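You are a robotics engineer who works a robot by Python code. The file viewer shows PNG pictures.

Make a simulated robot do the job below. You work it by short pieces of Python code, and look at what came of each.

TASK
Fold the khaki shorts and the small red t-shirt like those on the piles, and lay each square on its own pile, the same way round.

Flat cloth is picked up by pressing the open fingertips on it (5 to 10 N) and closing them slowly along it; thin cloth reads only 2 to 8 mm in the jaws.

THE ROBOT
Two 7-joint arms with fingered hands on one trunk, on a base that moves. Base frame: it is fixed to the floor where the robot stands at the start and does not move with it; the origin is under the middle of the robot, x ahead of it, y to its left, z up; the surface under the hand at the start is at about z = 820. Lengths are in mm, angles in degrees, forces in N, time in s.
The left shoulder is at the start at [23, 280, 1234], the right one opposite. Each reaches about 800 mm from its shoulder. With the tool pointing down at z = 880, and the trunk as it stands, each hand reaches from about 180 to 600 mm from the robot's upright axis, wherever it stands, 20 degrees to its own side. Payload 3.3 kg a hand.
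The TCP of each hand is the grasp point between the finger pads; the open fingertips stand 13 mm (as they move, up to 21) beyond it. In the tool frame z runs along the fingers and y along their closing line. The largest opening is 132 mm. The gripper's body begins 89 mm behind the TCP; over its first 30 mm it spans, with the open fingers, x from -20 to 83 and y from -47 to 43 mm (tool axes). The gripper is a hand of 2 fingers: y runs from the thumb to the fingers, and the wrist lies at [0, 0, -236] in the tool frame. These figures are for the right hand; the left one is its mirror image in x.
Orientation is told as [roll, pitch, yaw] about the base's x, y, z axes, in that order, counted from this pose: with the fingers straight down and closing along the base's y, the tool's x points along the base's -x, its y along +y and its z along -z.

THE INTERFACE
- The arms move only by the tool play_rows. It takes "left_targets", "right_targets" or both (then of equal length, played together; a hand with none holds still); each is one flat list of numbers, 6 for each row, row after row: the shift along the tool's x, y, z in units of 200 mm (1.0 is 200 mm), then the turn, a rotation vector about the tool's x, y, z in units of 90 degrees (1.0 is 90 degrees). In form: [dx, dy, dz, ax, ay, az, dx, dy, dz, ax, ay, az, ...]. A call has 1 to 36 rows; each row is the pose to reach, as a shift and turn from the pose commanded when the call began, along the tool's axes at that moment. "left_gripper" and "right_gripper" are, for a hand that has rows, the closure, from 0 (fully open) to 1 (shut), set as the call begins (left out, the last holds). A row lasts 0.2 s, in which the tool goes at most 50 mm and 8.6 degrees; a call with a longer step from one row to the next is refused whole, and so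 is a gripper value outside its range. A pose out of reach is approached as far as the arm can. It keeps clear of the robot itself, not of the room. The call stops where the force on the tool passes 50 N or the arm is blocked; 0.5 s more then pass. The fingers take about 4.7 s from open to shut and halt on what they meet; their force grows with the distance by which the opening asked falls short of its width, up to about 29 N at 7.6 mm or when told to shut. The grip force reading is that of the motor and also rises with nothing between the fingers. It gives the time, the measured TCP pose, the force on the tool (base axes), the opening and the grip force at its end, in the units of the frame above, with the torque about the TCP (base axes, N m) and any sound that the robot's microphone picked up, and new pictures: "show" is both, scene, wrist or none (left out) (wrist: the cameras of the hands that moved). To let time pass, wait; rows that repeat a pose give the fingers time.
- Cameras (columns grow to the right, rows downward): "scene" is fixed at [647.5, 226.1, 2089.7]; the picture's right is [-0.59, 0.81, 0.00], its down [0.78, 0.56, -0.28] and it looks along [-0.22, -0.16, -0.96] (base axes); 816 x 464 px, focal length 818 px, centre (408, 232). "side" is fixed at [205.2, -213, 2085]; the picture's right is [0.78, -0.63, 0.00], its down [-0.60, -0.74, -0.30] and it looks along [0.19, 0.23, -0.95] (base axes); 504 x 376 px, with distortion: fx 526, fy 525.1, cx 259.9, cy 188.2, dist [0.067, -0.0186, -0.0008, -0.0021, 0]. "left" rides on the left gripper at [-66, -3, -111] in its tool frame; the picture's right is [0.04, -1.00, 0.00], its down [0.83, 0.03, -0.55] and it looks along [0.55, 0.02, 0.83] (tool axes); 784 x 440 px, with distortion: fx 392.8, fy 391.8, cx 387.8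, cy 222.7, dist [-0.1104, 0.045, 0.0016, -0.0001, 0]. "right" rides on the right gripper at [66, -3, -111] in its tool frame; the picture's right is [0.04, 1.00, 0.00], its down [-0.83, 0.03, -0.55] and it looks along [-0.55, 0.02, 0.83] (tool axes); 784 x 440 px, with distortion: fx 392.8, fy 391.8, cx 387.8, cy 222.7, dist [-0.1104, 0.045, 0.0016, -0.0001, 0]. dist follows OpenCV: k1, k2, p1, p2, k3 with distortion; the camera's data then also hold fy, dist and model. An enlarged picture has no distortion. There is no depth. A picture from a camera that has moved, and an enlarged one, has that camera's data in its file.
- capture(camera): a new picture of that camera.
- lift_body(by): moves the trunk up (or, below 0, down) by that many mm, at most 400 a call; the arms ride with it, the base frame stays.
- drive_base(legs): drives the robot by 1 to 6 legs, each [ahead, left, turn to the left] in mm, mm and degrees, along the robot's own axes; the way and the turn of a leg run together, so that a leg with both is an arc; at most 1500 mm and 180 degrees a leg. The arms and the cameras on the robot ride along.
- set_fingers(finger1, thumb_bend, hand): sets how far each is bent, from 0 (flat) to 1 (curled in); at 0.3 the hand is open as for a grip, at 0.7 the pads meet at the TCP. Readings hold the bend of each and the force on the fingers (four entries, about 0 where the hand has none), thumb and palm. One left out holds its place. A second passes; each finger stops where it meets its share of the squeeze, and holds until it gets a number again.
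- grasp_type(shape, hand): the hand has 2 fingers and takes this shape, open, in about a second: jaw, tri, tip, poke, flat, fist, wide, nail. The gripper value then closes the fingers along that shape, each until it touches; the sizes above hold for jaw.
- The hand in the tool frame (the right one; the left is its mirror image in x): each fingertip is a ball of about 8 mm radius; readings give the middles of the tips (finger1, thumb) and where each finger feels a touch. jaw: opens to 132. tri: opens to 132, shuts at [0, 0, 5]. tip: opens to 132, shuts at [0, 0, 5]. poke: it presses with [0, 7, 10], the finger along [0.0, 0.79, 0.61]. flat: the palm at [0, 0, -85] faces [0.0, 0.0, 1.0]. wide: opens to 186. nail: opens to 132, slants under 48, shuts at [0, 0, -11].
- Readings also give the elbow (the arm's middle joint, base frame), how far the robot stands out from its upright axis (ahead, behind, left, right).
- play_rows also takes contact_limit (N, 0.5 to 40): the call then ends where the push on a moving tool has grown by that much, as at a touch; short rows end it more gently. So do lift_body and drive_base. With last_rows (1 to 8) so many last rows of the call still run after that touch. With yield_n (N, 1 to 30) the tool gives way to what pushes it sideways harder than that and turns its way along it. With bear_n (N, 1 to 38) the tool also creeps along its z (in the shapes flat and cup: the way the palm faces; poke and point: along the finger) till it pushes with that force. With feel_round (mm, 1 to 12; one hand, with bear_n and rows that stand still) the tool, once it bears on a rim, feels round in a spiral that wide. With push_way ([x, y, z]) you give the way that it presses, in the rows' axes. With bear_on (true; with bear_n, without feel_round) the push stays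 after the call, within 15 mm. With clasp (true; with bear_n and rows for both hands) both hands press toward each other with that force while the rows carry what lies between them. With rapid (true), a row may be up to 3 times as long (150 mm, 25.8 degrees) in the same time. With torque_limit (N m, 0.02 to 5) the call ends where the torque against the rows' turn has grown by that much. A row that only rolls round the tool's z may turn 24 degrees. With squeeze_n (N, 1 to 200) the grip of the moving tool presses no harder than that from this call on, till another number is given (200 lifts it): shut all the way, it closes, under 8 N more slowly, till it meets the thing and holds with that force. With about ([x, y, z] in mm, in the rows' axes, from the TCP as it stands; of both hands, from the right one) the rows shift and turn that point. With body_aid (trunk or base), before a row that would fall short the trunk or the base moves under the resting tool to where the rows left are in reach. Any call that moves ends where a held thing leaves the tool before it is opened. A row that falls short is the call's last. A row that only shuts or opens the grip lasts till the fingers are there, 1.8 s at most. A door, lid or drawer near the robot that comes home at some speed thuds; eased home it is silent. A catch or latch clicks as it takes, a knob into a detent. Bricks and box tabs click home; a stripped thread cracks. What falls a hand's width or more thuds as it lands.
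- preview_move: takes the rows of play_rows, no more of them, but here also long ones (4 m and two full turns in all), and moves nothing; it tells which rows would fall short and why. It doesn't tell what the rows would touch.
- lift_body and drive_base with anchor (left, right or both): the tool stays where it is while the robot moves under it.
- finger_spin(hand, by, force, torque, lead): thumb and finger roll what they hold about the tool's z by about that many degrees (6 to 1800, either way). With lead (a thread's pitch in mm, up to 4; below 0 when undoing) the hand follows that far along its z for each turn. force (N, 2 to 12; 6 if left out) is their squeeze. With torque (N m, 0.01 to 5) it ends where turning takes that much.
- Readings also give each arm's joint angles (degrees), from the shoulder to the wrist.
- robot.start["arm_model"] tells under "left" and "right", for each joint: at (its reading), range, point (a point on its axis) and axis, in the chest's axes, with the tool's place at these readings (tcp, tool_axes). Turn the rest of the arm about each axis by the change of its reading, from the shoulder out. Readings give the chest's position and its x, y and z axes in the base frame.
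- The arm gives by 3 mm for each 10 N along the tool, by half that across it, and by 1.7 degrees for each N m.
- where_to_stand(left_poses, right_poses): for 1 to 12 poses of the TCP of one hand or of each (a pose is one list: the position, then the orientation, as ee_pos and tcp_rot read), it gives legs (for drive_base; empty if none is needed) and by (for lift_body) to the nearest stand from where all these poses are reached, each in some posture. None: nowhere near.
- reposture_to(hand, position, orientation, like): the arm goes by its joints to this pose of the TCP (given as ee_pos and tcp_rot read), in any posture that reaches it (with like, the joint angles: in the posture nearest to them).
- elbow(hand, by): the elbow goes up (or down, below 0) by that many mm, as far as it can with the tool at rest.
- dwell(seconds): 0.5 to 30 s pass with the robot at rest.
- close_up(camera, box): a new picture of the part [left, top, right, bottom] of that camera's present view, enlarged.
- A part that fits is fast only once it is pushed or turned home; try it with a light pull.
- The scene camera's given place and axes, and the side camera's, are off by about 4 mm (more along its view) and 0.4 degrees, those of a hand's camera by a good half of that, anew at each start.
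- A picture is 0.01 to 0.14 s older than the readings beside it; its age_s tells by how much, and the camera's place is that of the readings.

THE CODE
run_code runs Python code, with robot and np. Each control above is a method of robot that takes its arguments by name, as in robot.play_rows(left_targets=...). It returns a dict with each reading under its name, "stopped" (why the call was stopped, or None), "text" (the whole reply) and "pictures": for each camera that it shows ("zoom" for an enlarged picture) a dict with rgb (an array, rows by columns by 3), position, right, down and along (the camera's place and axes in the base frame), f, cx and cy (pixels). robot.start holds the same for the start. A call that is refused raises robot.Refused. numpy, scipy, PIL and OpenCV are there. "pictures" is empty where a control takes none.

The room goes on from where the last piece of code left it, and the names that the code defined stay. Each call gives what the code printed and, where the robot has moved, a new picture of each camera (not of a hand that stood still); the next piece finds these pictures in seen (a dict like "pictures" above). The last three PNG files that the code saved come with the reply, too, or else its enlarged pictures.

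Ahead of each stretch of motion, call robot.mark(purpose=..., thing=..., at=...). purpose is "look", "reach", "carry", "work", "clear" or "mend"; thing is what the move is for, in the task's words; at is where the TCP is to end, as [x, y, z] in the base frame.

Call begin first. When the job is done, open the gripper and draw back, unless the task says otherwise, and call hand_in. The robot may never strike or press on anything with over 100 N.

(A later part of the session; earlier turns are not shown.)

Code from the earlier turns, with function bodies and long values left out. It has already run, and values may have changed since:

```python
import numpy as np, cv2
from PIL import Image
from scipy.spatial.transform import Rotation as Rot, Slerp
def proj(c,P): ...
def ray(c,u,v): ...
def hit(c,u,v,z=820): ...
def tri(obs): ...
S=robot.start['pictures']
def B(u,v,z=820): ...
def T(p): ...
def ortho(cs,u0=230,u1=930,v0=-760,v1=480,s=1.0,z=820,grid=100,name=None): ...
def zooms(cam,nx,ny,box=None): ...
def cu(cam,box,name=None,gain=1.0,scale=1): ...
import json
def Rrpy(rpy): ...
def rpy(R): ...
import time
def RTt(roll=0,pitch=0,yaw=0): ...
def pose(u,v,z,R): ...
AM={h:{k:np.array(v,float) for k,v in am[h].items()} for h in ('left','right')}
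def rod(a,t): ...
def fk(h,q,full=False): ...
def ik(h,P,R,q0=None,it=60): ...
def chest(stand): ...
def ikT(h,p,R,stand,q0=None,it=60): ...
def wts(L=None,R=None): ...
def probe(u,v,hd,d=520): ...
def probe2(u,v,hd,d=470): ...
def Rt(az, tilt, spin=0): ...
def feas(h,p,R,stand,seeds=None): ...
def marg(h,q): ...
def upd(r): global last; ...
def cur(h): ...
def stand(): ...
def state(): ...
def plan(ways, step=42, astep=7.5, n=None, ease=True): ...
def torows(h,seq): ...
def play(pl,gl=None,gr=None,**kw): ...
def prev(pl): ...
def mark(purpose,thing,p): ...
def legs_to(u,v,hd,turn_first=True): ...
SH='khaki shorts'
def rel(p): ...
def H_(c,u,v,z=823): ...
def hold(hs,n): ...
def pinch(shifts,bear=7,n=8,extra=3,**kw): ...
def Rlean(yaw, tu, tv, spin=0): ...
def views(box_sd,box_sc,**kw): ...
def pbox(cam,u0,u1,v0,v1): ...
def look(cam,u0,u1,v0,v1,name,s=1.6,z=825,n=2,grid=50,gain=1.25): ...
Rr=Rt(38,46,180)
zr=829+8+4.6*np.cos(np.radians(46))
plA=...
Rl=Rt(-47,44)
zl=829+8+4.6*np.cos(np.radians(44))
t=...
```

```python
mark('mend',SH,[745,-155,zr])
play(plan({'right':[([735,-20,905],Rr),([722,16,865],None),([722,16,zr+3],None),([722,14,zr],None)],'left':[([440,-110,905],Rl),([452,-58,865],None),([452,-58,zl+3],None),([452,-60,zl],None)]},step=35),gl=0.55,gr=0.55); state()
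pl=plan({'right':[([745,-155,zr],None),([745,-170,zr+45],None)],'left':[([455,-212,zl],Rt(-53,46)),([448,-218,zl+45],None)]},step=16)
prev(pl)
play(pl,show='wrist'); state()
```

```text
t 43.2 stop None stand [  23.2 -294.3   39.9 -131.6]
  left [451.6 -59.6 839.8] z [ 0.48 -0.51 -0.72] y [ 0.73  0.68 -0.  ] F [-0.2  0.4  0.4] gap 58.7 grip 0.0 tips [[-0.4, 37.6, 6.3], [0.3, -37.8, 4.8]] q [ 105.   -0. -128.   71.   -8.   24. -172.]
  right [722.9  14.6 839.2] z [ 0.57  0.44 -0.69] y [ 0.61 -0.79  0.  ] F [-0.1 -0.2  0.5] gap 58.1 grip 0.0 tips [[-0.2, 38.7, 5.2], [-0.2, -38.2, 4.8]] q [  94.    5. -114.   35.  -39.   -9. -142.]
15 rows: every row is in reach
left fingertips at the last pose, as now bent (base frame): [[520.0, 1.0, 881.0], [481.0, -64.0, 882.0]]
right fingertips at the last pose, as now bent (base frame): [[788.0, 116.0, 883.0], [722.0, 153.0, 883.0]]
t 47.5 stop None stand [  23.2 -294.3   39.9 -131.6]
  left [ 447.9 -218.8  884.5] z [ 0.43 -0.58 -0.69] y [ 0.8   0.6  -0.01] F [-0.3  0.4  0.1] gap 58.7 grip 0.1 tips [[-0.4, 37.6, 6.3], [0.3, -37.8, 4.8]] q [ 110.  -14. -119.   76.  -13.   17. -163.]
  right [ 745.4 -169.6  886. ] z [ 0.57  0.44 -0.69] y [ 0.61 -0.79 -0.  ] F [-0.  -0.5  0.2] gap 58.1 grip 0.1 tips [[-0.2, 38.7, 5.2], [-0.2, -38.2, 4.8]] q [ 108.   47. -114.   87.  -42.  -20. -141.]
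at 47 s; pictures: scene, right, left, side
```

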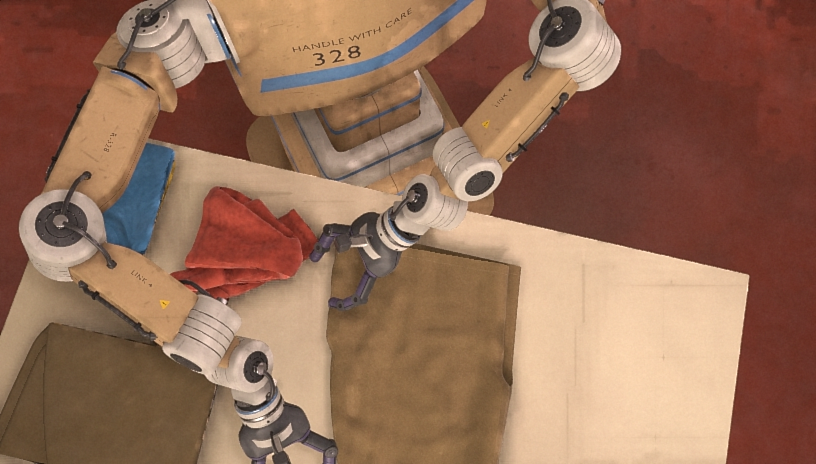

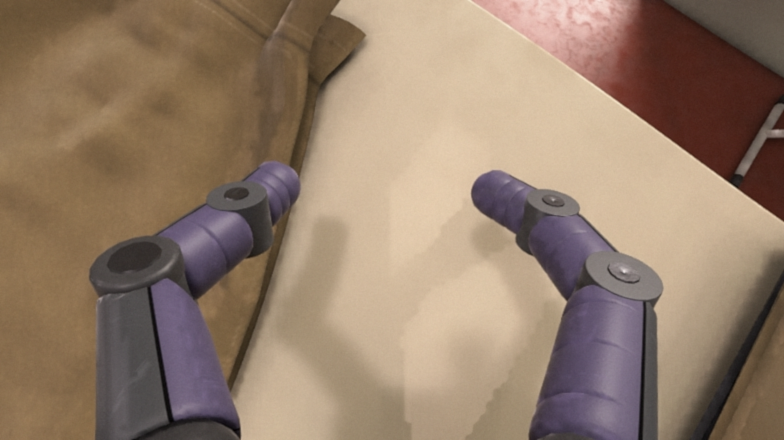

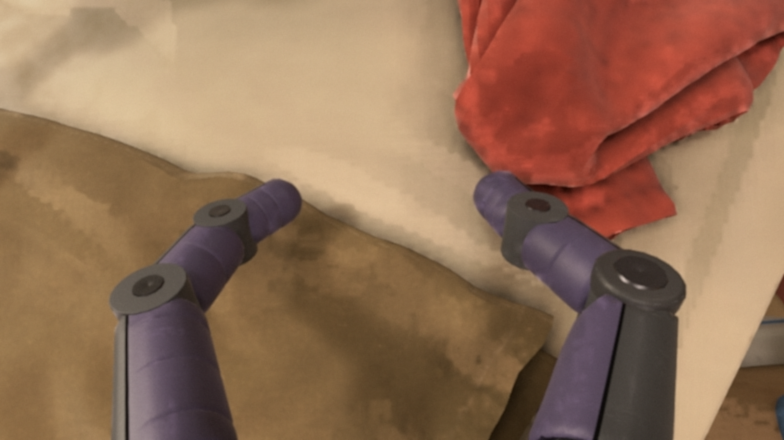

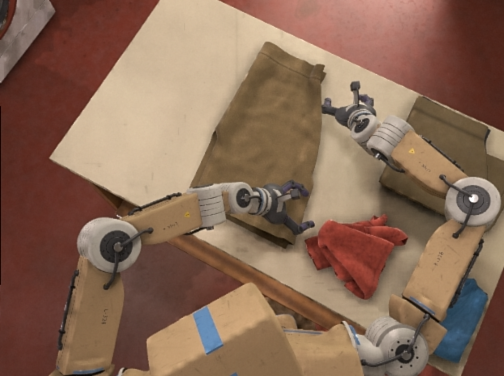

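```python
look('side',300,870,-280,160,'a.png'); look('scene',300,760,-280,160,'b.png')
_=cu('side',[280,45,345,110],'c.png',1.4,1.6)
```

```text
at 47 s; pictures: a.png, b.png, c.png
```

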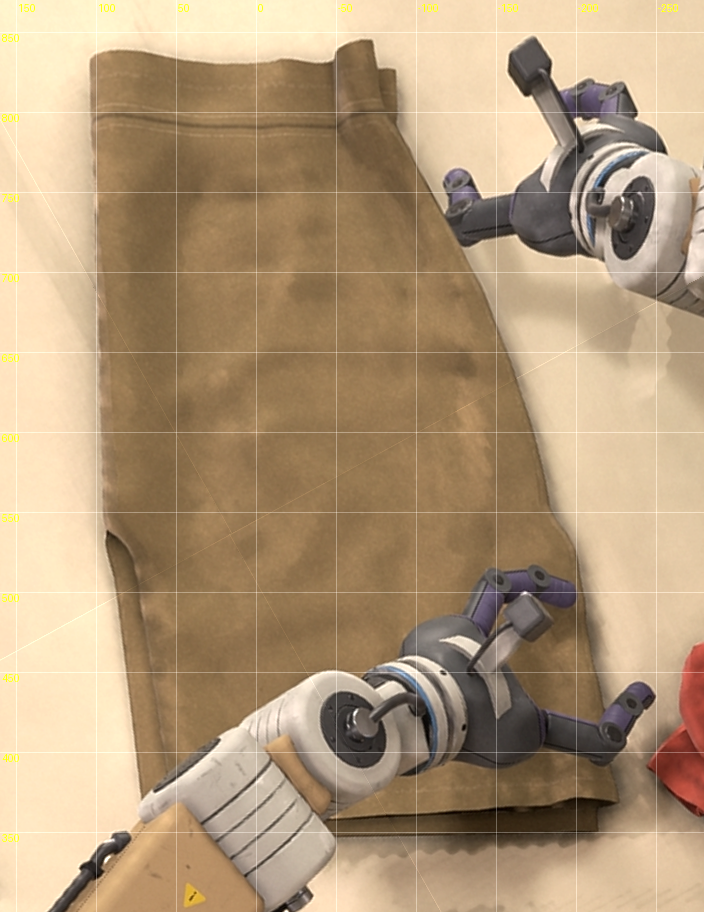

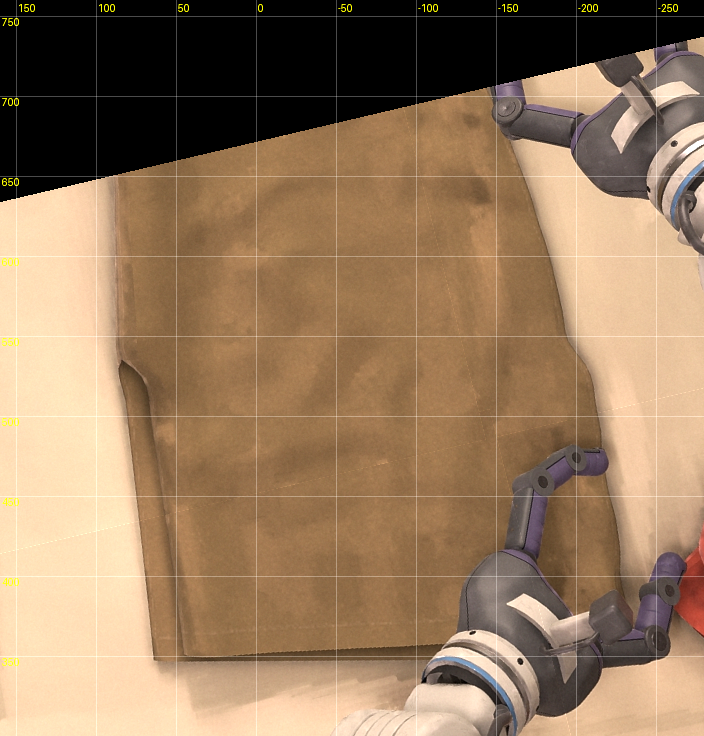

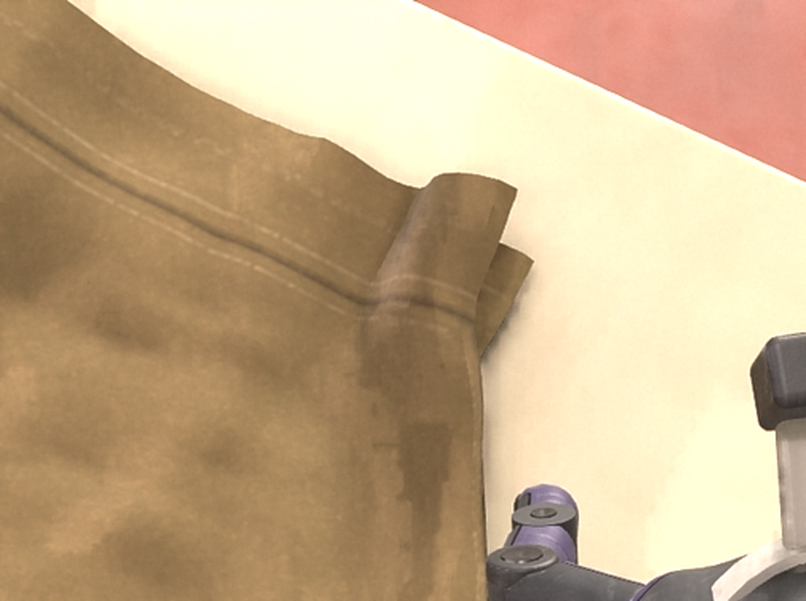

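```python
for h in AM: AM[h]['range'][1,0]=-13   # the upper arm meets the chest below about -13
def Rdr(h,roll,tilt):
    # closing line along U; roll: fingers lean toward +U; tilt: fingers lean toward +V
    R0=Rt(90,0) if h=='left' else Rt(90,0,180)
    return Rot.from_euler('y',-roll,degrees=True).as_matrix()@Rot.from_euler('x',tilt,degrees=True).as_matrix()@R0
def ok(h,p,R,st,q0=None):
    if q0 is None: q0={'left':[110,10,-115,80,-50,10,-60],'right':[110,10,-115,80,-50,10,-110]}[h]
    q,e=ikT(h,p,R,st,q0,70)
    P,_,pts,_=fk(h,q,True)
    clear=all((x[0]>240 or abs(x[1])>290) for x in pts[4:])
    return e<1 and clear and q[3]>18,q
res=[]
t0=time.time()
for hd in (45,60,75):
  for U0 in (500,570,640,710):
    st=(U0,-935,hd,-30); row=[]
    for x in (0,68,136,204,272):
        s=''
        for h,V in (('left',-378),('right',-585)):
            good=[(r,t) for r in (0,25,50) for t in (0,20,40) if ok(h,[872-x,V,1135-x],Rdr(h,r,t),st)[0]]
            s+=h[0].upper()+str(len(good))
        row.append(s)
    print(hd,U0,row)
print(time.time()-t0)
```

```text
45 500 ['L4R4', 'L6R3', 'L8R1', 'L9R1', 'L9R0']
45 570 ['L6R3', 'L8R1', 'L9R1', 'L9R0', 'L9R0']
45 640 ['L7R1', 'L8R0', 'L9R0', 'L9R0', 'L9R0']
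45 710 ['L8R0', 'L8R0', 'L7R0', 'L8R0', 'L8R0']
60 500 ['L0R4', 'L3R4', 'L6R2', 'L7R2', 'L9R0']
60 570 ['L3R3', 'L6R2', 'L7R1', 'L9R0', 'L9R0']
60 640 ['L5R1', 'L7R1', 'L8R0', 'L9R0', 'L9R0']
60 710 ['L6R1', 'L8R0', 'L9R0', 'L9R0', 'L9R0']
75 500 ['L0R6', 'L0R4', 'L2R3', 'L5R2', 'L7R2']
75 570 ['L0R4', 'L2R2', 'L5R2', 'L6R2', 'L8R0']
75 640 ['L2R2', 'L5R2', 'L6R1', 'L8R0', 'L9R0']
75 710 ['L4R1', 'L6R0', 'L8R0', 'L9R0', 'L9R0']
10.786664724349976
at 47 s; pictures: none, as the robot has not moved
```

```python
import os
fs=sorted(os.listdir('.'));print([f for f in fs if 'zoom' not in f])
im=Image.open([f for f in fs if 'left' in f][-1]);print(im.info)
```

```text
['.link', '.mark', '.new', '.shown', 'a.png', 'b.png', 'c.png', 'now.json', 'pics', 'printed.txt']
Traceback (most recent call last):
  File "code35", line 4, in <module>
    im=Image.open([f for f in fs if 'left' in f][-1]);print(im.info)
                  ~~~~~~~~~~~~~~~~~~~~~~~~~~~~~~^^^^
IndexError: list index out of range
at 47 s; pictures: none, as the robot has not moved
```

```python
fs=sorted(os.listdir('pics'));print([f for f in fs if 'zoom' not in f])
f=[f for f in fs if 'left' in f and f.endswith('png')][-1];print(Image.open('pics/'+f).info)
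```

```text
['000_left.json', '000_left.png', '000_right.json', '000_right.png', '000_scene.json', '000_scene.png', '000_side.json', '000_side.png', '001_left.json', '001_left.png', '001_right.json', '001_right.png', '001_scene.json', '001_scene.png', '001_side.json', '001_side.png', '037_left.json', '037_left.png', '037_right.json', '037_right.png', '037_scene.json', '037_scene.png', '037_side.json', '037_side.png', '047_left.json', '047_left.png', '047_right.json', '047_right.png', '047_scene.json', '047_scene.png', '047_side.json', '047_side.png', '065_left.json', '065_left.png', '065_right.json', '065_right.png', '065_scene.json', '065_scene.png', '065_side.json', '065_side.png', '092_left.json', '092_left.png', '092_right.json', '092_right.png', '092_scene.json', '092_scene.png', '092_side.json', '092_side.png', '100_scene.json', '100_scene.png', '103_left.json', '103_left.png', '103_right.json', '103_right.png', '103_scene.json', '103_scene.png', '103_side.json', '103_side.png', '104_left.json', '104_left.png', '104_right.json', '104_right.png', '105_left.json', '105_left.png', '105_right.json', '105_right.png', '105_scene.json', '105_scene.png', '105_side.json', '105_side.png', '107_left.json', '107_left.png', '107_right.json', '107_right.png', '108_left.json', '108_left.png', '108_right.json', '108_right.png', '108_scene.json', '108_scene.png', '108_side.json', '108_side.png', '110_left.json', '110_left.png', '110_right.json', '110_right.png', '111_left.json', '111_left.png', '111_right.json', '111_right.png', '111_scene.json', '111_scene.png', '111_side.json', '111_side.png', '113_scene.json', '113_scene.png', '114_left.json', '114_left.png', '114_right.json', '114_right.png', '114_scene.json', '114_scene.png', '114_side.json', '114_side.png', '115_scene.json',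 '115_scene.png', '116_left.json', '116_left.png', '117_right.json', '117_right.png', '118_side.json', '118_side.png', '120_left.json', '120_left.png', '120_right.json', '120_right.png', '120_scene.json', '120_scene.png', '120_side.json', '120_side.png', '129_left.json', '129_left.png', '129_right.json', '129_right.png', '129_scene.json', '129_scene.png', '129_side.json', '129_side.png', '135_left.json', '135_left.png', '135_right.json', '135_right.png', '135_scene.json', '135_scene.png', '135_side.json', '135_side.png', '138_left.json', '138_left.png', '138_right.json', '138_right.png', '138_scene.json', '138_scene.png', '138_side.json', '138_side.png', '141_scene.json', '141_scene.png', '142_left.json', '142_left.png', '142_right.json', '142_right.png', '142_scene.json', '142_scene.png', '142_side.json', '142_side.png', '145_left.json', '145_left.png', '145_right.json', '145_right.png', '146_left.json', '146_left.png', '146_right.json', '146_right.png', '146_scene.json', '146_scene.png', '146_side.json', '146_side.png', '158_left.json', '158_left.png', '158_right.json', '158_right.png', '158_scene.json', '158_scene.png', '158_side.json', '158_side.png', '160_left.json', '160_left.png', '160_right.json', '160_right.png', '160_scene.json', '160_scene.png', '160_side.json', '160_side.png', '163_left.json', '163_left.png', '163_right.json', '163_right.png', '164_left.json', '164_left.png', '164_right.json', '164_right.png', '164_scene.json', '164_scene.png', '164_side.json', '164_side.png']
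{}
at 47 s; pictures: none, as the robot has not moved
```

```python
def loadpic(n):
    c=json.load(open('pics/'+n+'.json')); c={k:(np.array(v) if isinstance(v,list) else v) for k,v in c.items()}
    c['rgb']=np.array(Image.open('pics/'+n+'.png').convert('RGB')); return c
a=loadpic('138_left');b=loadpic('146_left');print({k:v for k,v in a.items() if k!='rgb'})
X,r=tri([(a,703,322),(b,492,320)]);print('crate corner',T(X).round(),r)
print('floor pts',[T(hit(b,x,y,0)).round() for x,y in [(505,388),(500,345),(495,420),(520,400)]],[T(hit(a,x,y,0)).round() for x,y in [(700,400),(715,410)]])
print('right cam start: floor',[T(hit(S['right'],x,y,0)).round() for x,y in [(0,215),(0,240),(0,365),(57,300),(0,0)]])
Image.fromarray(b['rgb'][0:440,440:784]).resize((344*2,880),Image.LANCZOS).save('a.png')
ortho([b,a,S['right'],seen['side'],seen['scene']],-1000,1500,-2200,500,0.35,0,200,'b.png')
```

```text
{'position': array([ 377.3,   98.4, 1081.9]), 'right': array([ 0.1873, -0.9822, -0.0112]), 'down': array([-0.9548, -0.1847,  0.2328]), 'along': array([-0.2308, -0.0329, -0.9724]), 'f': 392.8, 'cx': 387.8, 'cy': 222.7, 'fy': 391.8, 'dist': array([-1.104e-01,  4.500e-02,  1.600e-03, -1.000e-04,  0.000e+00]), 'model': 'radial', 'age_s': 0.044}
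crate corner [ 449.  -45. 1123.] [array([-10703. ,    231.7]), array([-10492. ,   -101.1])]
floor pts [array([ -797., -1132.,     0.]), array([ -581., -1138.,     0.]), array([ -913., -1049.,     0.]), array([ -916., -1212.,     0.])] [array([-682., -896.,    0.]), array([-734., -947.,    0.])]
right cam start: floor [array([  403., -1825.,     0.]), array([  496., -1937.,     0.]), array([ 1128., -2705.,     0.]), array([  854., -1988.,     0.]), array([ -146., -1155.,     0.])]
at 47 s; pictures: a.png, b.png
```

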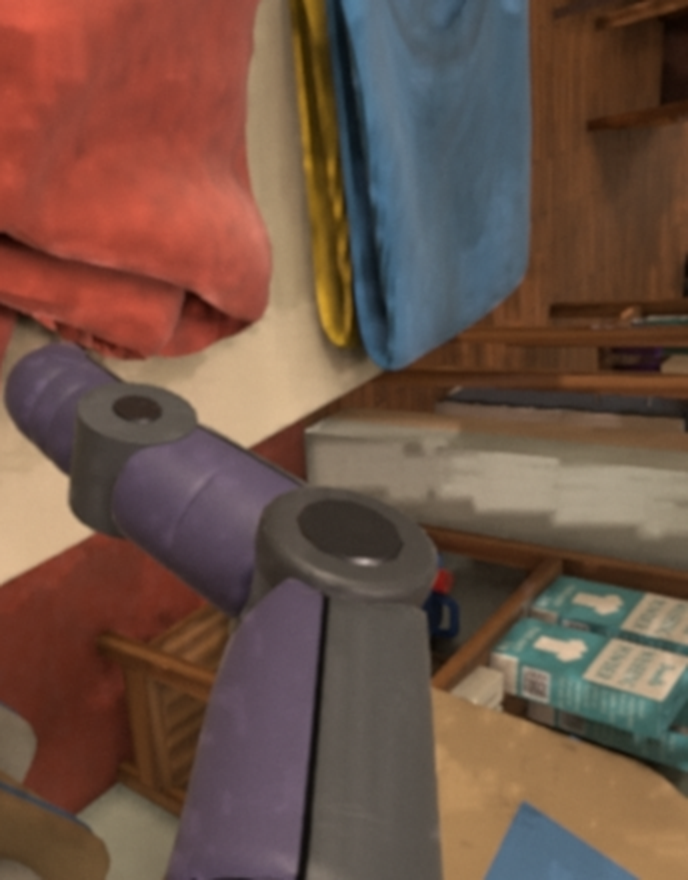

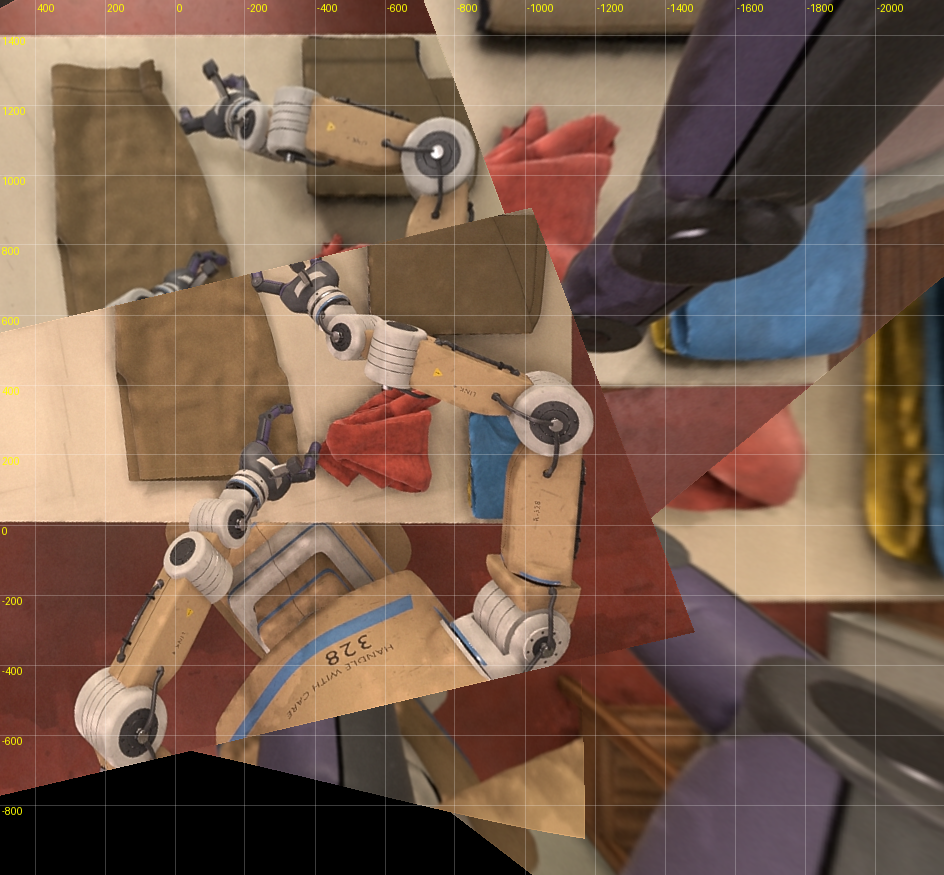

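```python
def Rdr(h,roll,tilt):
    return Rot.from_euler('y',-roll,degrees=True).as_matrix()@Rot.from_euler('x',tilt,degrees=True).as_matrix()@Rt(90,0)
Q0={'left':[110,10,-115,80,-50,10,-60],'right':[110,10,-115,80,-50,10,-10]}
for st in [(65,-110,0,-130),(75,-110,0,-130),(75,-90,0,-130),(75,-130,0,-130)]:
    for tl,tr in [(0,15),(0,25),(-10,20)]:
        a=ikT('left',[552,52,838],Rdr('left',0,tl),st,Q0['left'],150);b=ikT('right',[552,-158,838],Rdr('right',0,tr),st,Q0['right'],150)
        print(st,tl,tr,a[0].round(),round(a[1],1),b[0].round(),round(b[1],1))
```

```text
(65, -110, 0, -130) 0 15 [ 107.    2. -120.   58.  -74.   29.  -35.] 0.1 [ 106.   -2. -121.   58.  -55.   36.  -21.] 0.0
(65, -110, 0, -130) 0 25 [ 107.    2. -120.   58.  -74.   29.  -35.] 0.1 [ 104.    8. -116.   66.  -48.   32.  -20.] 0.2
(65, -110, 0, -130) -10 20 [ 106.   13. -115.   65.  -68.   28.  -34.] 0.1 [ 105.    4. -118.   63.  -51.   34.  -20.] 0.3
(75, -110, 0, -130) 0 15 [ 107.    5. -118.   63.  -74.   26.  -32.] 0.0 [ 107.    0. -119.   63.  -55.   33.  -19.] 0.3
(75, -110, 0, -130) 0 25 [ 107.    5. -118.   63.  -74.   26.  -32.] 0.0 [ 104.   10. -115.   70.  -48.   30.  -19.] 0.1
(75, -110, 0, -130) -10 20 [ 106.   15. -113.   70.  -68.   26.  -32.] 0.1 [ 106.    5. -117.   67.  -51.   31.  -18.] 0.2
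(75, -90, 0, -130) 0 15 [ 107.    1. -118.   60.  -74.   27.  -31.] 0.1 [ 108.    4. -119.   66.  -55.   32.  -19.] 0.2
(75, -90, 0, -130) 0 25 [ 107.    1. -118.   60.  -74.   27.  -31.] 0.1 [ 105.   13. -116.   73.  -47.   30.  -20.] 0.1
(75, -90, 0, -130) -10 20 [ 106.   12. -112.   68.  -68.   26.  -31.] 0.1 [ 106.    9. -117.   70.  -51.   31.  -20.] 0.1
(75, -130, 0, -130) 0 15 [ 108.    8. -118.   66.  -74.   26.  -33.] 0.0 [ 106.   -4. -119.   59.  -55.   34.  -18.] 0.0
(75, -130, 0, -130) 0 25 [ 108.    8. -118.   66.  -74.   26.  -33.] 0.0 [ 104.    7. -115.   68.  -48.   30.  -18.] 0.1
(75, -130, 0, -130) -10 20 [ 107.   18. -114.   71.  -68.   26.  -34.] 0.1 [ 105.    2. -117.   64.  -51.   32.  -17.] 0.2
at 47 s; pictures: none, as the robot has not moved
```

```python
def from_stand(st,p,R):
    # pose (p,R) as it will be at stand st -> the same pose on the robot as it stands now
    u,v,h,_=stand(); Rz=Rot.from_euler('z',h-st[2],degrees=True).as_matrix()
    return np.array([u,v,0])+Rz@(np.array(p,float)-[st[0],st[1],0]), Rz@R
def arc_to(u,v,hd):
    u0,v0,h0,_=stand(); th=np.radians(hd-h0); a=np.radians(h0)+th/2; du,dv=u-u0,v-v0
    k=1 if abs(th)<1e-6 else (th/2)/np.sin(th/2)
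    return [[float(k*(du*np.cos(a)+dv*np.sin(a))),float(k*(-du*np.sin(a)+dv*np.cos(a))),float(hd-h0)]]
st2=(58,-110,0)
L1=from_stand(st2,[548,55,925],Rdr('left',0,0)); R1=from_stand(st2,[548,-160,925],Rdr('right',0,15))
pl=plan({'left':[([385,-30,945],Rt(35,15)),L1],'right':[([600,-130,945],Rot.from_euler('z',-40,degrees=True).as_matrix()@Rt(38,20,180)),R1]})
t=robot.preview_move(**{h+'_targets':torows(h,s) for h,s in pl.items()})['text'];print(len(pl['left']),t[:400])
if t.startswith('every row'):
    mark('reach',SH,[552,55,838])
    play(pl,gl=0.6,gr=0.6); state()
    upd(robot.drive_base(legs=arc_to(*st2))); state()
```

```text
27 left hand would fall short: row 12, 13, 14, 15, 16, 27 (row 12: the arm would meet the robot's body; short by 14.0 mm and 7.0 degrees; another posture of the arm reaches the last pose; with body_aid the robot looks for a place from which the rows are in reach)
left fingertips at the last pose, as now bent (base frame): [[197.0, 215.0, 920.0], [231.0, 282.0, 922.0]]
right fingertips at the last pos
at 47 s; pictures: scene, side
```

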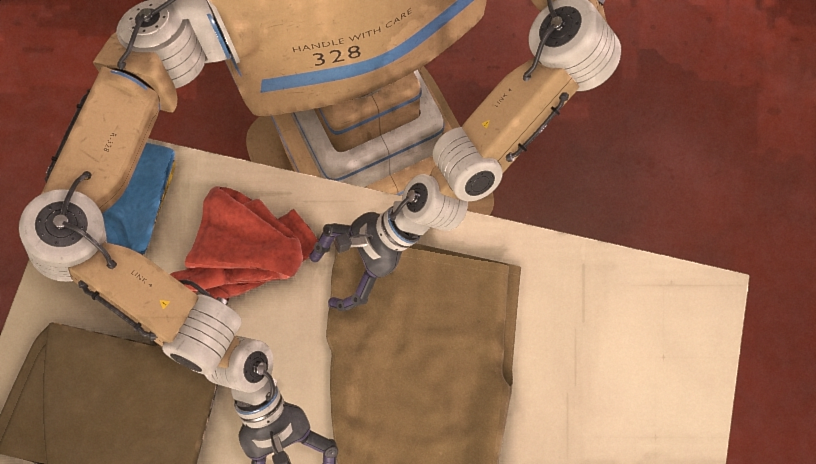

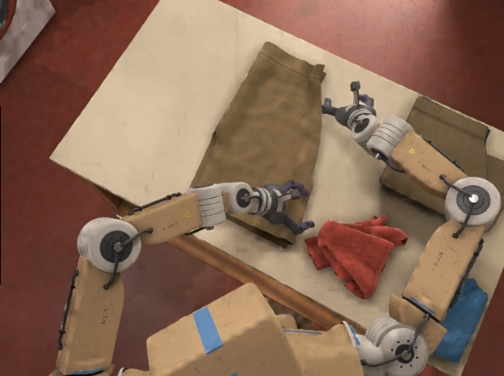

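```python
def Rl_(az,tilt,yaw):
    # hand with the given yaw, its fingers leaning by tilt toward azimuth az
    a=np.radians(az); return Rot.from_rotvec(np.radians(tilt)*np.array([np.sin(a),-np.cos(a),0])).as_matrix()@Rt(yaw,0)
def safe(pl):
    N=len(next(iter(pl.values())));k=int(np.ceil(N/36))
    t=robot.preview_move(**{h+'_targets':torows(h,s[::-1][::k][::-1]) for h,s in pl.items()})['text']
    g=t.startswith('every row')
    if not g: print(N,'rows:',t[:500])
    return g
st2=(62,-118,0)
L1=from_stand(st2,[548,55,915],Rdr('left',0,-8)); R1=from_stand(st2,[548,-160,915],Rdr('right',0,18))
pl=plan({'left':[([365,0,935],Rl_(-45,27,38)),L1],'right':[([600,-130,935],Rl_(60,30,174)),R1]})
if safe(pl):
    mark('reach',SH,[552,55,838])
    play(pl,gl=0.6,gr=0.6); state()
    upd(robot.drive_base(legs=arc_to(*st2))); state()
```

```text
26 rows: left hand would fall short: row 26 (row 26: joint 3, 7 at its end (1 is at the shoulder); short by 5.0 mm and 195.0 degrees; another posture of the arm reaches the last pose; with body_aid the robot looks for a place from which the rows are in reach)
left fingertips at the last pose, as now bent (base frame): [[189.0, 215.0, 910.0], [223.0, 282.0, 912.0]]
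right fingertips at the last pose, as now bent (base frame): [[377.0, 117.0, 910.0], [412.0, 184.0, 910.0]]
at 47 s; pictures: scene, side
```

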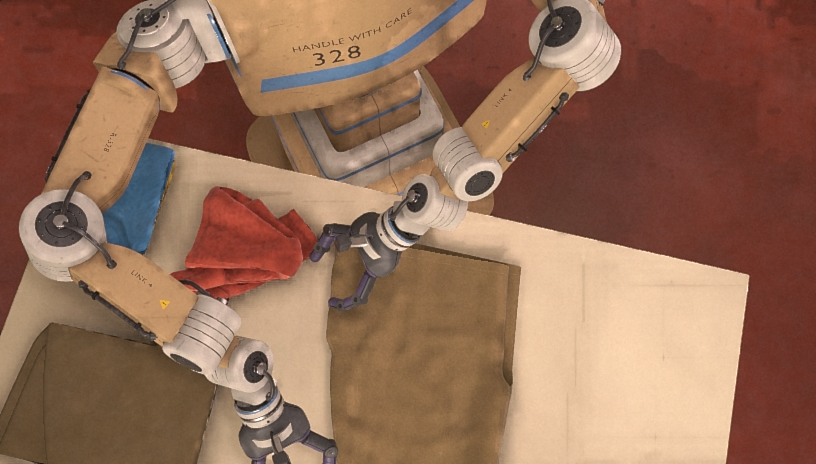

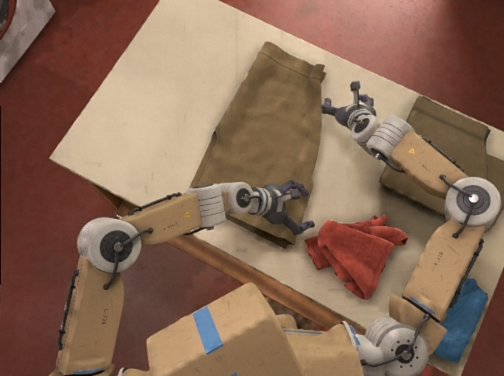

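```python
def torows(h,seq):
    p0,R0=cur(h);r=[];pv=np.zeros(3)
    for p,R in seq:
        w=Rot.from_matrix(R0.T@R).as_rotvec(); n=np.linalg.norm(w)
        if n>1e-6:
            w2=w*(1-2*np.pi/n)
            if np.linalg.norm(w2-pv)<np.linalg.norm(w-pv): w=w2
        pv=w
        r+=list(R0.T@(p-p0)/200)+list(w/(np.pi/2))
    return [float(x) for x in r]
pl=plan({'left':[([365,0,935],Rl_(-45,27,38)),L1],'right':[([600,-130,935],Rl_(60,30,174)),R1]},astep=7)
if safe(pl):
    mark('reach',SH,[552,55,838])
    play(pl,gl=0.6,gr=0.6); state()
    upd(robot.drive_base(legs=arc_to(*st2))); state()
```

```text
t 54.4 stop None stand [  23.2 -294.3   39.9 -130.6]
  left [285.4 150.3 916.1] z [ 0.1  -0.11 -0.99] y [-0.77 -0.64 -0.01] F [-0.3  0.1  0. ] gap 51.5 grip 0.1 tips [[-0.4, 34.1, 6.0], [-0.3, -34.8, 4.3]] q [ 121.   14. -117.   72.  -72.   36.  -31.]
  right [423.3 -14.9 914.3] z [-0.2   0.23 -0.95] y [-0.77 -0.64  0.  ] F [-0.2 -0.  -0.3] gap 52.5 grip 0.1 tips [[-0.5, 33.8, 4.8], [-0.1, -35.0, 4.1]] q [ 113.    3. -104.   61.  -72.   32.  -26.]
t 56.7 stop None stand [ 6.280e+01 -1.139e+02 -1.000e-01 -1.306e+02]
  left [546.3  55.5 916.3] z [ 0.01 -0.14 -0.99] y [-1.    0.01 -0.01] F [0.  0.3 0. ] gap 51.5 grip 0.1 tips [[-0.4, 34.1, 6.0], [-0.3, -34.8, 4.3]] q [ 121.   14. -117.   72.  -72.   35.  -31.]
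  right [ 545.9 -160.2  915.1] z [-0.    0.31 -0.95] y [-1.  0.  0.] F [-0.2  0.1  0.1] gap 52.5 grip 0.0 tips [[-0.5, 33.8, 4.8], [-0.1, -35.0, 4.1]] q [ 113.    3. -104.   61.  -72.   32.  -26.]
at 57 s; pictures: scene, right, left, side
```

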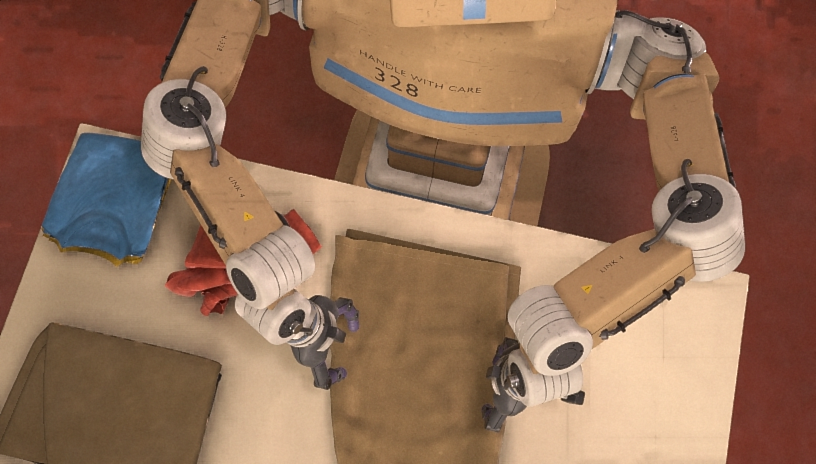

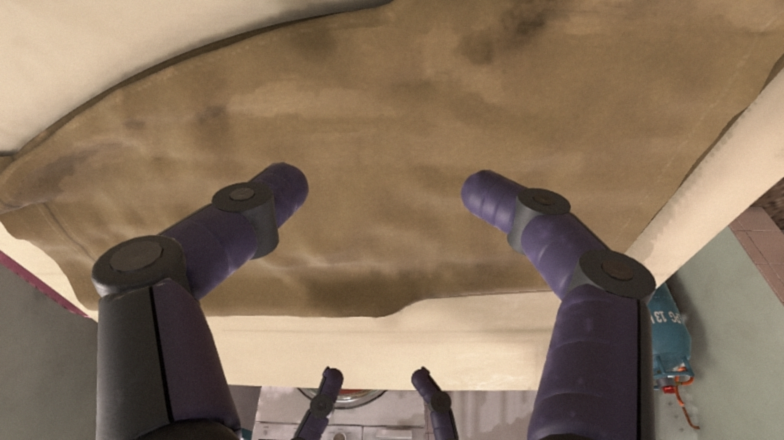

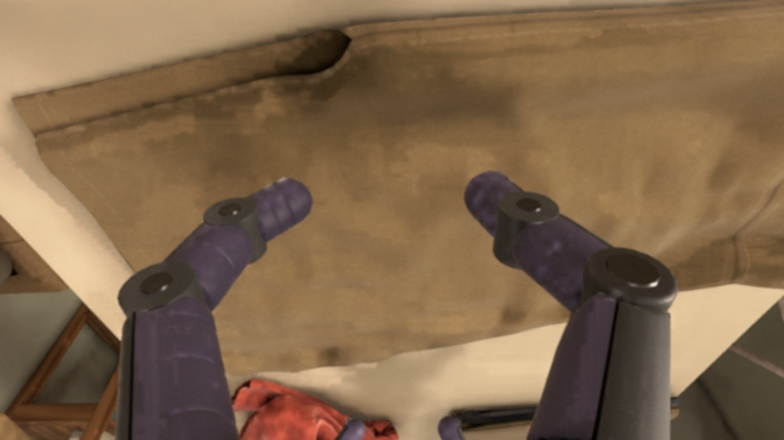

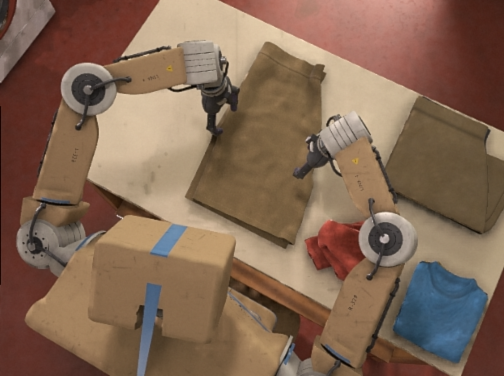

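```python
print('crotch',H_(seen['left'],347,33,826),'hem',H_(seen['left'],14,98),'outer',H_(seen['right'],392,3,825))
mark('reach',SH,[551,52,838])
play(plan({'left':[([551,53,860],None),([551,52,846],None)],'right':[([551,-160,860],None),([551,-160,844],None)]},step=28))
play(hold(['left','right'],6),bear_n=8); state()
mark('work',SH,[551,52,838])
pinch({'left':[0,0,0],'right':[0,0,0]},bear=8,n=9,extra=3); state()
play(plan({'left':[(cur('left')[0]+[0,0,60],None)],'right':[(cur('right')[0]+[0,0,60],None)]},step=16),show='wrist'); state()
```

```text
crotch [531.1  86.2 826. ] hem [348.6  66.1 823. ] outer [ 545.3 -189.6  825. ]
t 60.4 stop None stand [  62.7 -113.9    0.  -130.4]
  left [551.5  50.8 837.1] z [ 0.   -0.14 -0.99] y [-1.    0.   -0.01] F [0.3 1.6 7.2] gap 53.5 grip 0.1 tips [[0.1, 33.8, 4.0], [-0.3, -34.8, 4.3]] q [ 111.   14. -118.   72.  -65.   27.  -30.]
  right [ 551.6 -157.7  836.9] z [ 0.    0.31 -0.95] y [-1.  0. -0.] F [-0.9 -2.1  8.8] gap 52.5 grip 0.0 tips [[0.2, 35.4, 5.6], [-0.5, -33.6, 4.9]] q [ 104.    3. -106.   60.  -65.   25.  -27.]
t 65.6 stop None stand [  62.7 -113.9    0.  -130.5]
  left [551.3  49.8 835.8] z [ 0.   -0.14 -0.99] y [-1.    0.   -0.01] F [-0.4 -0.5  8.7] gap 14.9 grip 29.0 tips [[-0.3, 23.0, 2.9], [0.0, 3.9, 0.8]] q [ 111.   14. -118.   72.  -65.   27.  -30.]
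  right [ 550.9 -156.2  835.8] z [-0.    0.31 -0.95] y [-1.  0.  0.] F [-0.2  0.2  8.1] gap 16.5 grip 29.3 tips [[0.1, 17.7, 2.9], [-0.2, -3.8, 0.8]] q [ 104.    2. -106.   60.  -65.   26.  -27.]
t 67.3 stop None stand [  62.7 -113.9    0.  -130.6]
  left [552.2  50.  893.3] z [ 0.01 -0.14 -0.99] y [-1.    0.   -0.01] F [ 0.1 -0.3 -0.6] gap 11.6 grip 29.1 tips [[0.6, 23.4, 4.4], [1.1, 2.8, 2.2]] q [ 118.   13. -116.   71.  -70.   33.  -31.]
  right [ 551.5 -155.3  892.7] z [-0.    0.31 -0.95] y [-1.  0.  0.] F [-0.1  0.5 -0.6] gap 15.8 grip 29.1 tips [[-0.6, 17.4, 3.1], [0.2, -4.3, 2.0]] q [ 110.    2. -105.   58.  -70.   31.  -27.]
at 67 s; pictures: scene, right, left, side
```

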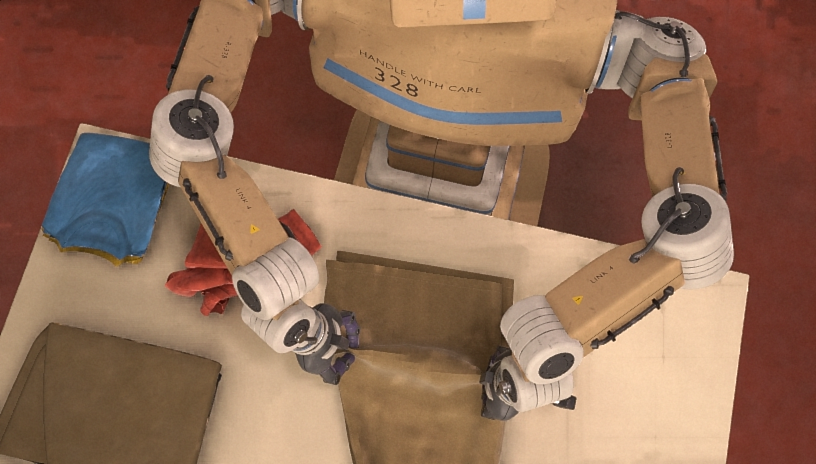

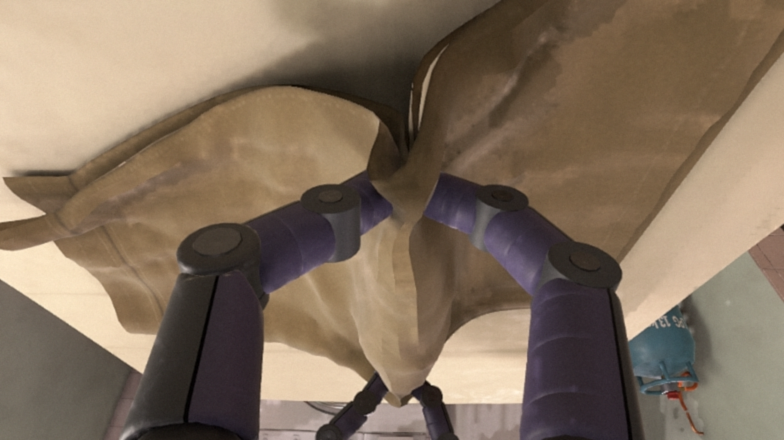

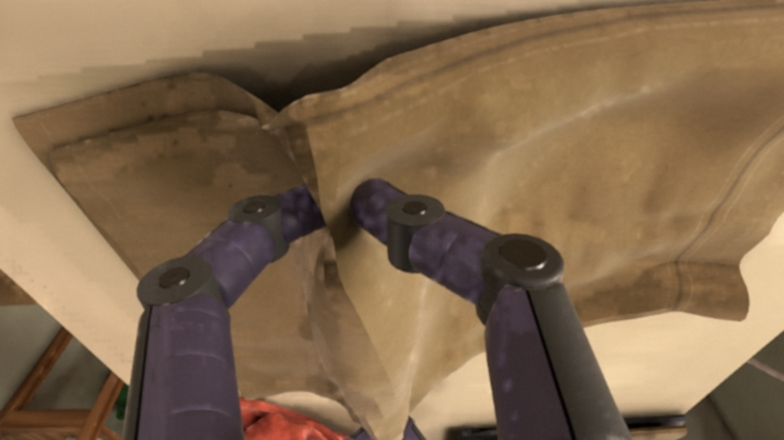

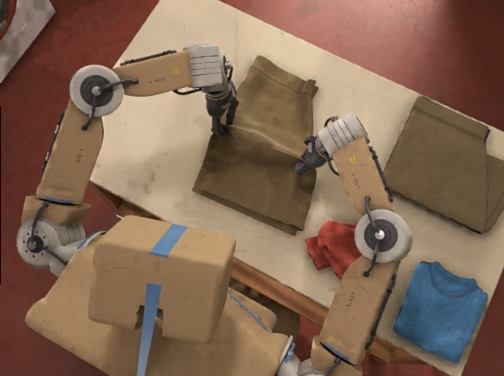

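```python
def ok(h,p,R,st,q0=None):
    q,e=ikT(h,p,R,st,{'left':[110,10,-115,80,-50,10,-110],'right':[110,10,-115,80,-50,10,50]}[h] if q0 is None else q0,80)
    P,_,pts,_=fk(h,q,True)
    clear=all((x[0]>235 or abs(x[1])>290) for x in pts[4:])
    return e<1 and clear and q[3]>20 and q[1]>-10,q
def opts(h,p,st): return [(r,t) for r in (0,15,30,45,60) for t in (0,15,30,45) if ok(h,p,Rdr(h,r,t),st)[0]]
for st,U,z in [((640,-940,75,10),875,1120),((680,-940,80,10),875,1120),((640,-940,75,10),760,1005),((680,-940,80,10),760,1005),((500,-965,80,10),760,1005),((500,-965,80,10),626,875),((500,-965,90,10),760,1005),((500,-965,90,10),626,875),((460,-990,80,-50),626,875)]:
    print(st,U,'\n  L',opts('left',[U,-381,z],st),'\n  R',opts('right',[U,-586,z],st))
```

```text
(640, -940, 75, 10) 875 
  L [(45, 15), (45, 30), (60, 0), (60, 15), (60, 30), (60, 45)] 
  R [(0, 0), (0, 15), (0, 30), (15, 0), (15, 15)]
(680, -940, 80, 10) 875 
  L [(45, 15), (45, 30), (45, 45), (60, 0), (60, 15), (60, 30), (60, 45)] 
  R [(0, 0), (0, 15), (15, 0), (15, 15)]
(640, -940, 75, 10) 760 
  L [(15, 30), (30, 0), (30, 15), (30, 30), (30, 45), (45, 0), (45, 15), (45, 30), (45, 45), (60, 0), (60, 15), (60, 30), (60, 45)] 
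  R [(0, 0), (0, 15)]
(680, -940, 80, 10) 760 
  L [(15, 30), (15, 45), (30, 0), (30, 15), (30, 30), (30, 45), (45, 0), (45, 15), (45, 30), (45, 45), (60, 0), (60, 15), (60, 30), (60, 45)] 
  R [(0, 0), (0, 15)]
(500, -965, 80, 10) 760 
  L [] 
  R [(0, 0), (0, 15), (0, 30), (0, 45), (15, 0), (15, 15), (15, 30), (30, 15), (30, 30)]
(500, -965, 80, 10) 626 
  L [(30, 30), (30, 45), (45, 15), (45, 30), (45, 45), (60, 15), (60, 30), (60, 45)] 
  R [(0, 0), (0, 15), (0, 30)]
(500, -965, 90, 10) 760 
  L [] 
  R [(0, 0), (0, 15), (0, 30), (15, 0), (15, 15), (15, 30), (30, 0), (30, 15)]
(500, -965, 90, 10) 626 
  L [] 
  R [(0, 0), (0, 15), (0, 30), (15, 0), (15, 15)]
(460, -990, 80, -50) 626 
  L [(45, 30), (45, 45), (60, 30), (60, 45)] 
  R [(0, 0), (0, 15), (0, 30), (0, 45), (15, 15), (15, 30)]
at 67 s; pictures: none, as the robot has not moved
```

```python
def base_gap(u,v,hd):
    # least gap between the base outline and the table's legs; and between the column and the shelf
    t=np.linspace(0,2*np.pi,360);x=282*np.sign(np.cos(t))*np.abs(np.cos(t))**.45;y=270*np.sign(np.sin(t))*np.abs(np.sin(t))**.45
    a=np.radians(hd);P=np.c_[u+x*np.cos(a)-y*np.sin(a),v+x*np.sin(a)+y*np.cos(a)];g=1e9
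    for cu_,cv in [(315,-657),(315,390),(850,-657),(850,390)]:
        d=np.maximum(np.abs(P-[cu_,cv])-24,0);gg=np.hypot(*d.T).min()
        q=np.array([cu_-u,cv-v]);qx=q@[np.cos(a),np.sin(a)];qy=q@[-np.sin(a),np.cos(a)]
        if abs(qx/282)**4.4+abs(qy/270)**4.4<1: gg=-1
        g=min(g,gg)
    return round(g)
for hd in (35,45,55,65):
    for U0,V0 in [(400,-990),(450,-970),(500,-950),(420,-1020),(540,-935)]:
        st=(U0,V0,hd,-10)
        R=[(r,t) for r in (0,15,30) for t in (0,20) if ok('right',[626,-586,875],Rdr('right',r,t),st)[0]]
        L=[(r,t) for r in (30,45) for t in (0,20,35) if ok('left',[626,-381,875],Rdr('left',r,t),st)[0]]
        print(st,base_gap(*st[:3]),'R',R,'L',L)
```

```text
(400, -990, 35, -10) 20 R [] L [(30, 0), (30, 20), (30, 35), (45, 0), (45, 20), (45, 35)]
(450, -970, 35, -10) 31 R [] L [(30, 0), (30, 20), (30, 35), (45, 0), (45, 20), (45, 35)]
(500, -950, 35, -10) 46 R [] L [(30, 0), (30, 20), (30, 35), (45, 0), (45, 20), (45, 35)]
(420, -1020, 35, -10) 56 R [] L [(30, 0), (30, 20), (30, 35), (45, 0), (45, 20), (45, 35)]
(540, -935, 35, -10) 54 R [] L [(30, 0), (30, 20), (30, 35), (45, 0), (45, 20), (45, 35)]
(400, -990, 45, -10) 1 R [] L [(30, 0), (30, 20), (30, 35), (45, 0), (45, 20), (45, 35)]
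(450, -970, 45, -10) 15 R [] L [(30, 0), (30, 20), (30, 35), (45, 0), (45, 20), (45, 35)]
(500, -950, 45, -10) 34 R [] L [(30, 0), (30, 20), (30, 35), (45, 0), (45, 20), (45, 35)]
(420, -1020, 45, -10) 35 R [] L [(30, 0), (30, 20), (30, 35), (45, 0), (45, 20), (45, 35)]
(540, -935, 45, -10) 52 R [] L [(30, 0), (30, 20), (30, 35), (45, 0), (45, 20), (45, 35)]
(400, -990, 55, -10) 0 R [] L [(30, 20), (30, 35), (45, 0), (45, 20), (45, 35)]
(450, -970, 55, -10) 0 R [] L [(30, 0), (30, 20), (30, 35), (45, 0), (45, 20), (45, 35)]
(500, -950, 55, -10) 18 R [] L [(30, 0), (30, 20), (30, 35), (45, 0), (45, 20), (45, 35)]
(420, -1020, 55, -10) 18 R [] L [(30, 20), (30, 35), (45, 0), (45, 20), (45, 35)]
(540, -935, 55, -10) 41 R [] L [(30, 0), (30, 20), (30, 35), (45, 0), (45, 20), (45, 35)]
(400, -990, 65, -10) 0 R [(0, 20)] L [(30, 35), (45, 20), (45, 35)]
(450, -970, 65, -10) 0 R [(0, 20)] L [(30, 20), (30, 35), (45, 0), (45, 20), (45, 35)]
(500, -950, 65, -10) 0 R [] L [(30, 0), (30, 20), (30, 35), (45, 0), (45, 20), (45, 35)]
(420, -1020, 65, -10) 16 R [(0, 20)] L [(30, 35), (45, 20), (45, 35)]
(540, -935, 65, -10) 23 R [] L [(30, 0), (30, 20), (30, 35), (45, 0), (45, 20), (45, 35)]
at 67 s; pictures: none, as the robot has not moved
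```

```python
for hd in (78,88):
  for U0,U,z,lf in [(740,875,1120,30),(680,875,1120,30),(740,780,1025,30),(680,780,1025,30),(620,780,1025,30),(620,700,945,-30),(560,700,945,-30),(560,626,875,-30),(510,626,875,-30)]:
    st=(U0,-968,hd,lf)
    print(st,base_gap(*st[:3]),U,' L',[x for x in opts('left',[U,-381,z],st) if x[0]<60],' R',opts('right',[U,-586,z],st))
```

```text
(740, -968, 78, 30) 20 875  L [(30, 30), (30, 45), (45, 15), (45, 30), (45, 45)]  R [(0, 0), (0, 15), (0, 30)]
(680, -968, 78, 30) 29 875  L [(45, 15), (45, 30), (45, 45)]  R [(0, 0), (0, 15), (0, 30), (15, 15), (15, 30)]
(740, -968, 78, 30) 20 780  L [(15, 15), (15, 30), (15, 45), (30, 0), (30, 15), (30, 30), (30, 45), (45, 0), (45, 15), (45, 30), (45, 45)]  R []
(680, -968, 78, 30) 29 780  L [(15, 30), (15, 45), (30, 15), (30, 30), (30, 45), (45, 0), (45, 15), (45, 30), (45, 45)]  R [(0, 15), (0, 30)]
(620, -968, 78, 30) 45 780  L [(30, 30), (30, 45), (45, 15), (45, 30), (45, 45)]  R [(0, 0), (0, 15), (0, 30), (15, 15), (15, 30)]
(620, -968, 78, -30) 45 700  L [(15, 30), (15, 45), (30, 15), (30, 30), (30, 45), (45, 0), (45, 15), (45, 30), (45, 45)]  R [(0, 15), (0, 30)]
(560, -968, 78, -30) 33 700  L [(30, 30), (30, 45), (45, 15), (45, 30), (45, 45)]  R [(0, 0), (0, 15), (0, 30)]
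(560, -968, 78, -30) 33 626  L [(15, 30), (15, 45), (30, 15), (30, 30), (30, 45), (45, 15), (45, 30), (45, 45)]  R []
(510, -968, 78, -30) 0 626  L [(30, 15), (30, 30), (30, 45), (45, 15), (45, 30), (45, 45)]  R [(0, 0), (0, 15), (0, 30)]
(740, -968, 88, 30) 8 875  L [(45, 30), (45, 45)]  R [(0, 0), (0, 15), (15, 0), (15, 15)]
(680, -968, 88, 30) 13 875  L []  R [(0, 0), (0, 15), (15, 0), (15, 15), (30, 15)]
(740, -968, 88, 30) 8 780  L [(30, 15), (30, 30), (30, 45), (45, 15), (45, 30), (45, 45)]  R [(0, 0), (0, 15)]
(680, -968, 88, 30) 13 780  L [(45, 15), (45, 30), (45, 45)]  R [(0, 0), (0, 15), (0, 30), (15, 15)]
(620, -968, 88, 30) 27 780  L []  R [(0, 0), (0, 15), (0, 30), (15, 0), (15, 15)]
(620, -968, 88, -30) 27 700  L [(30, 30), (30, 45), (45, 15), (45, 30), (45, 45)]  R [(0, 0), (0, 15), (0, 30)]
(560, -968, 88, -30) 29 700  L [(45, 30), (45, 45)]  R [(0, 0), (0, 15), (0, 30), (15, 0), (15, 15)]
(560, -968, 88, -30) 29 626  L [(30, 30), (30, 45), (45, 15), (45, 30), (45, 45)]  R [(0, 0), (0, 15), (0, 30)]
(510, -968, 88, -30) 10 626  L [(45, 30), (45, 45)]  R [(0, 0), (0, 15), (0, 30), (15, 15)]
at 67 s; pictures: none, as the robot has not moved
```

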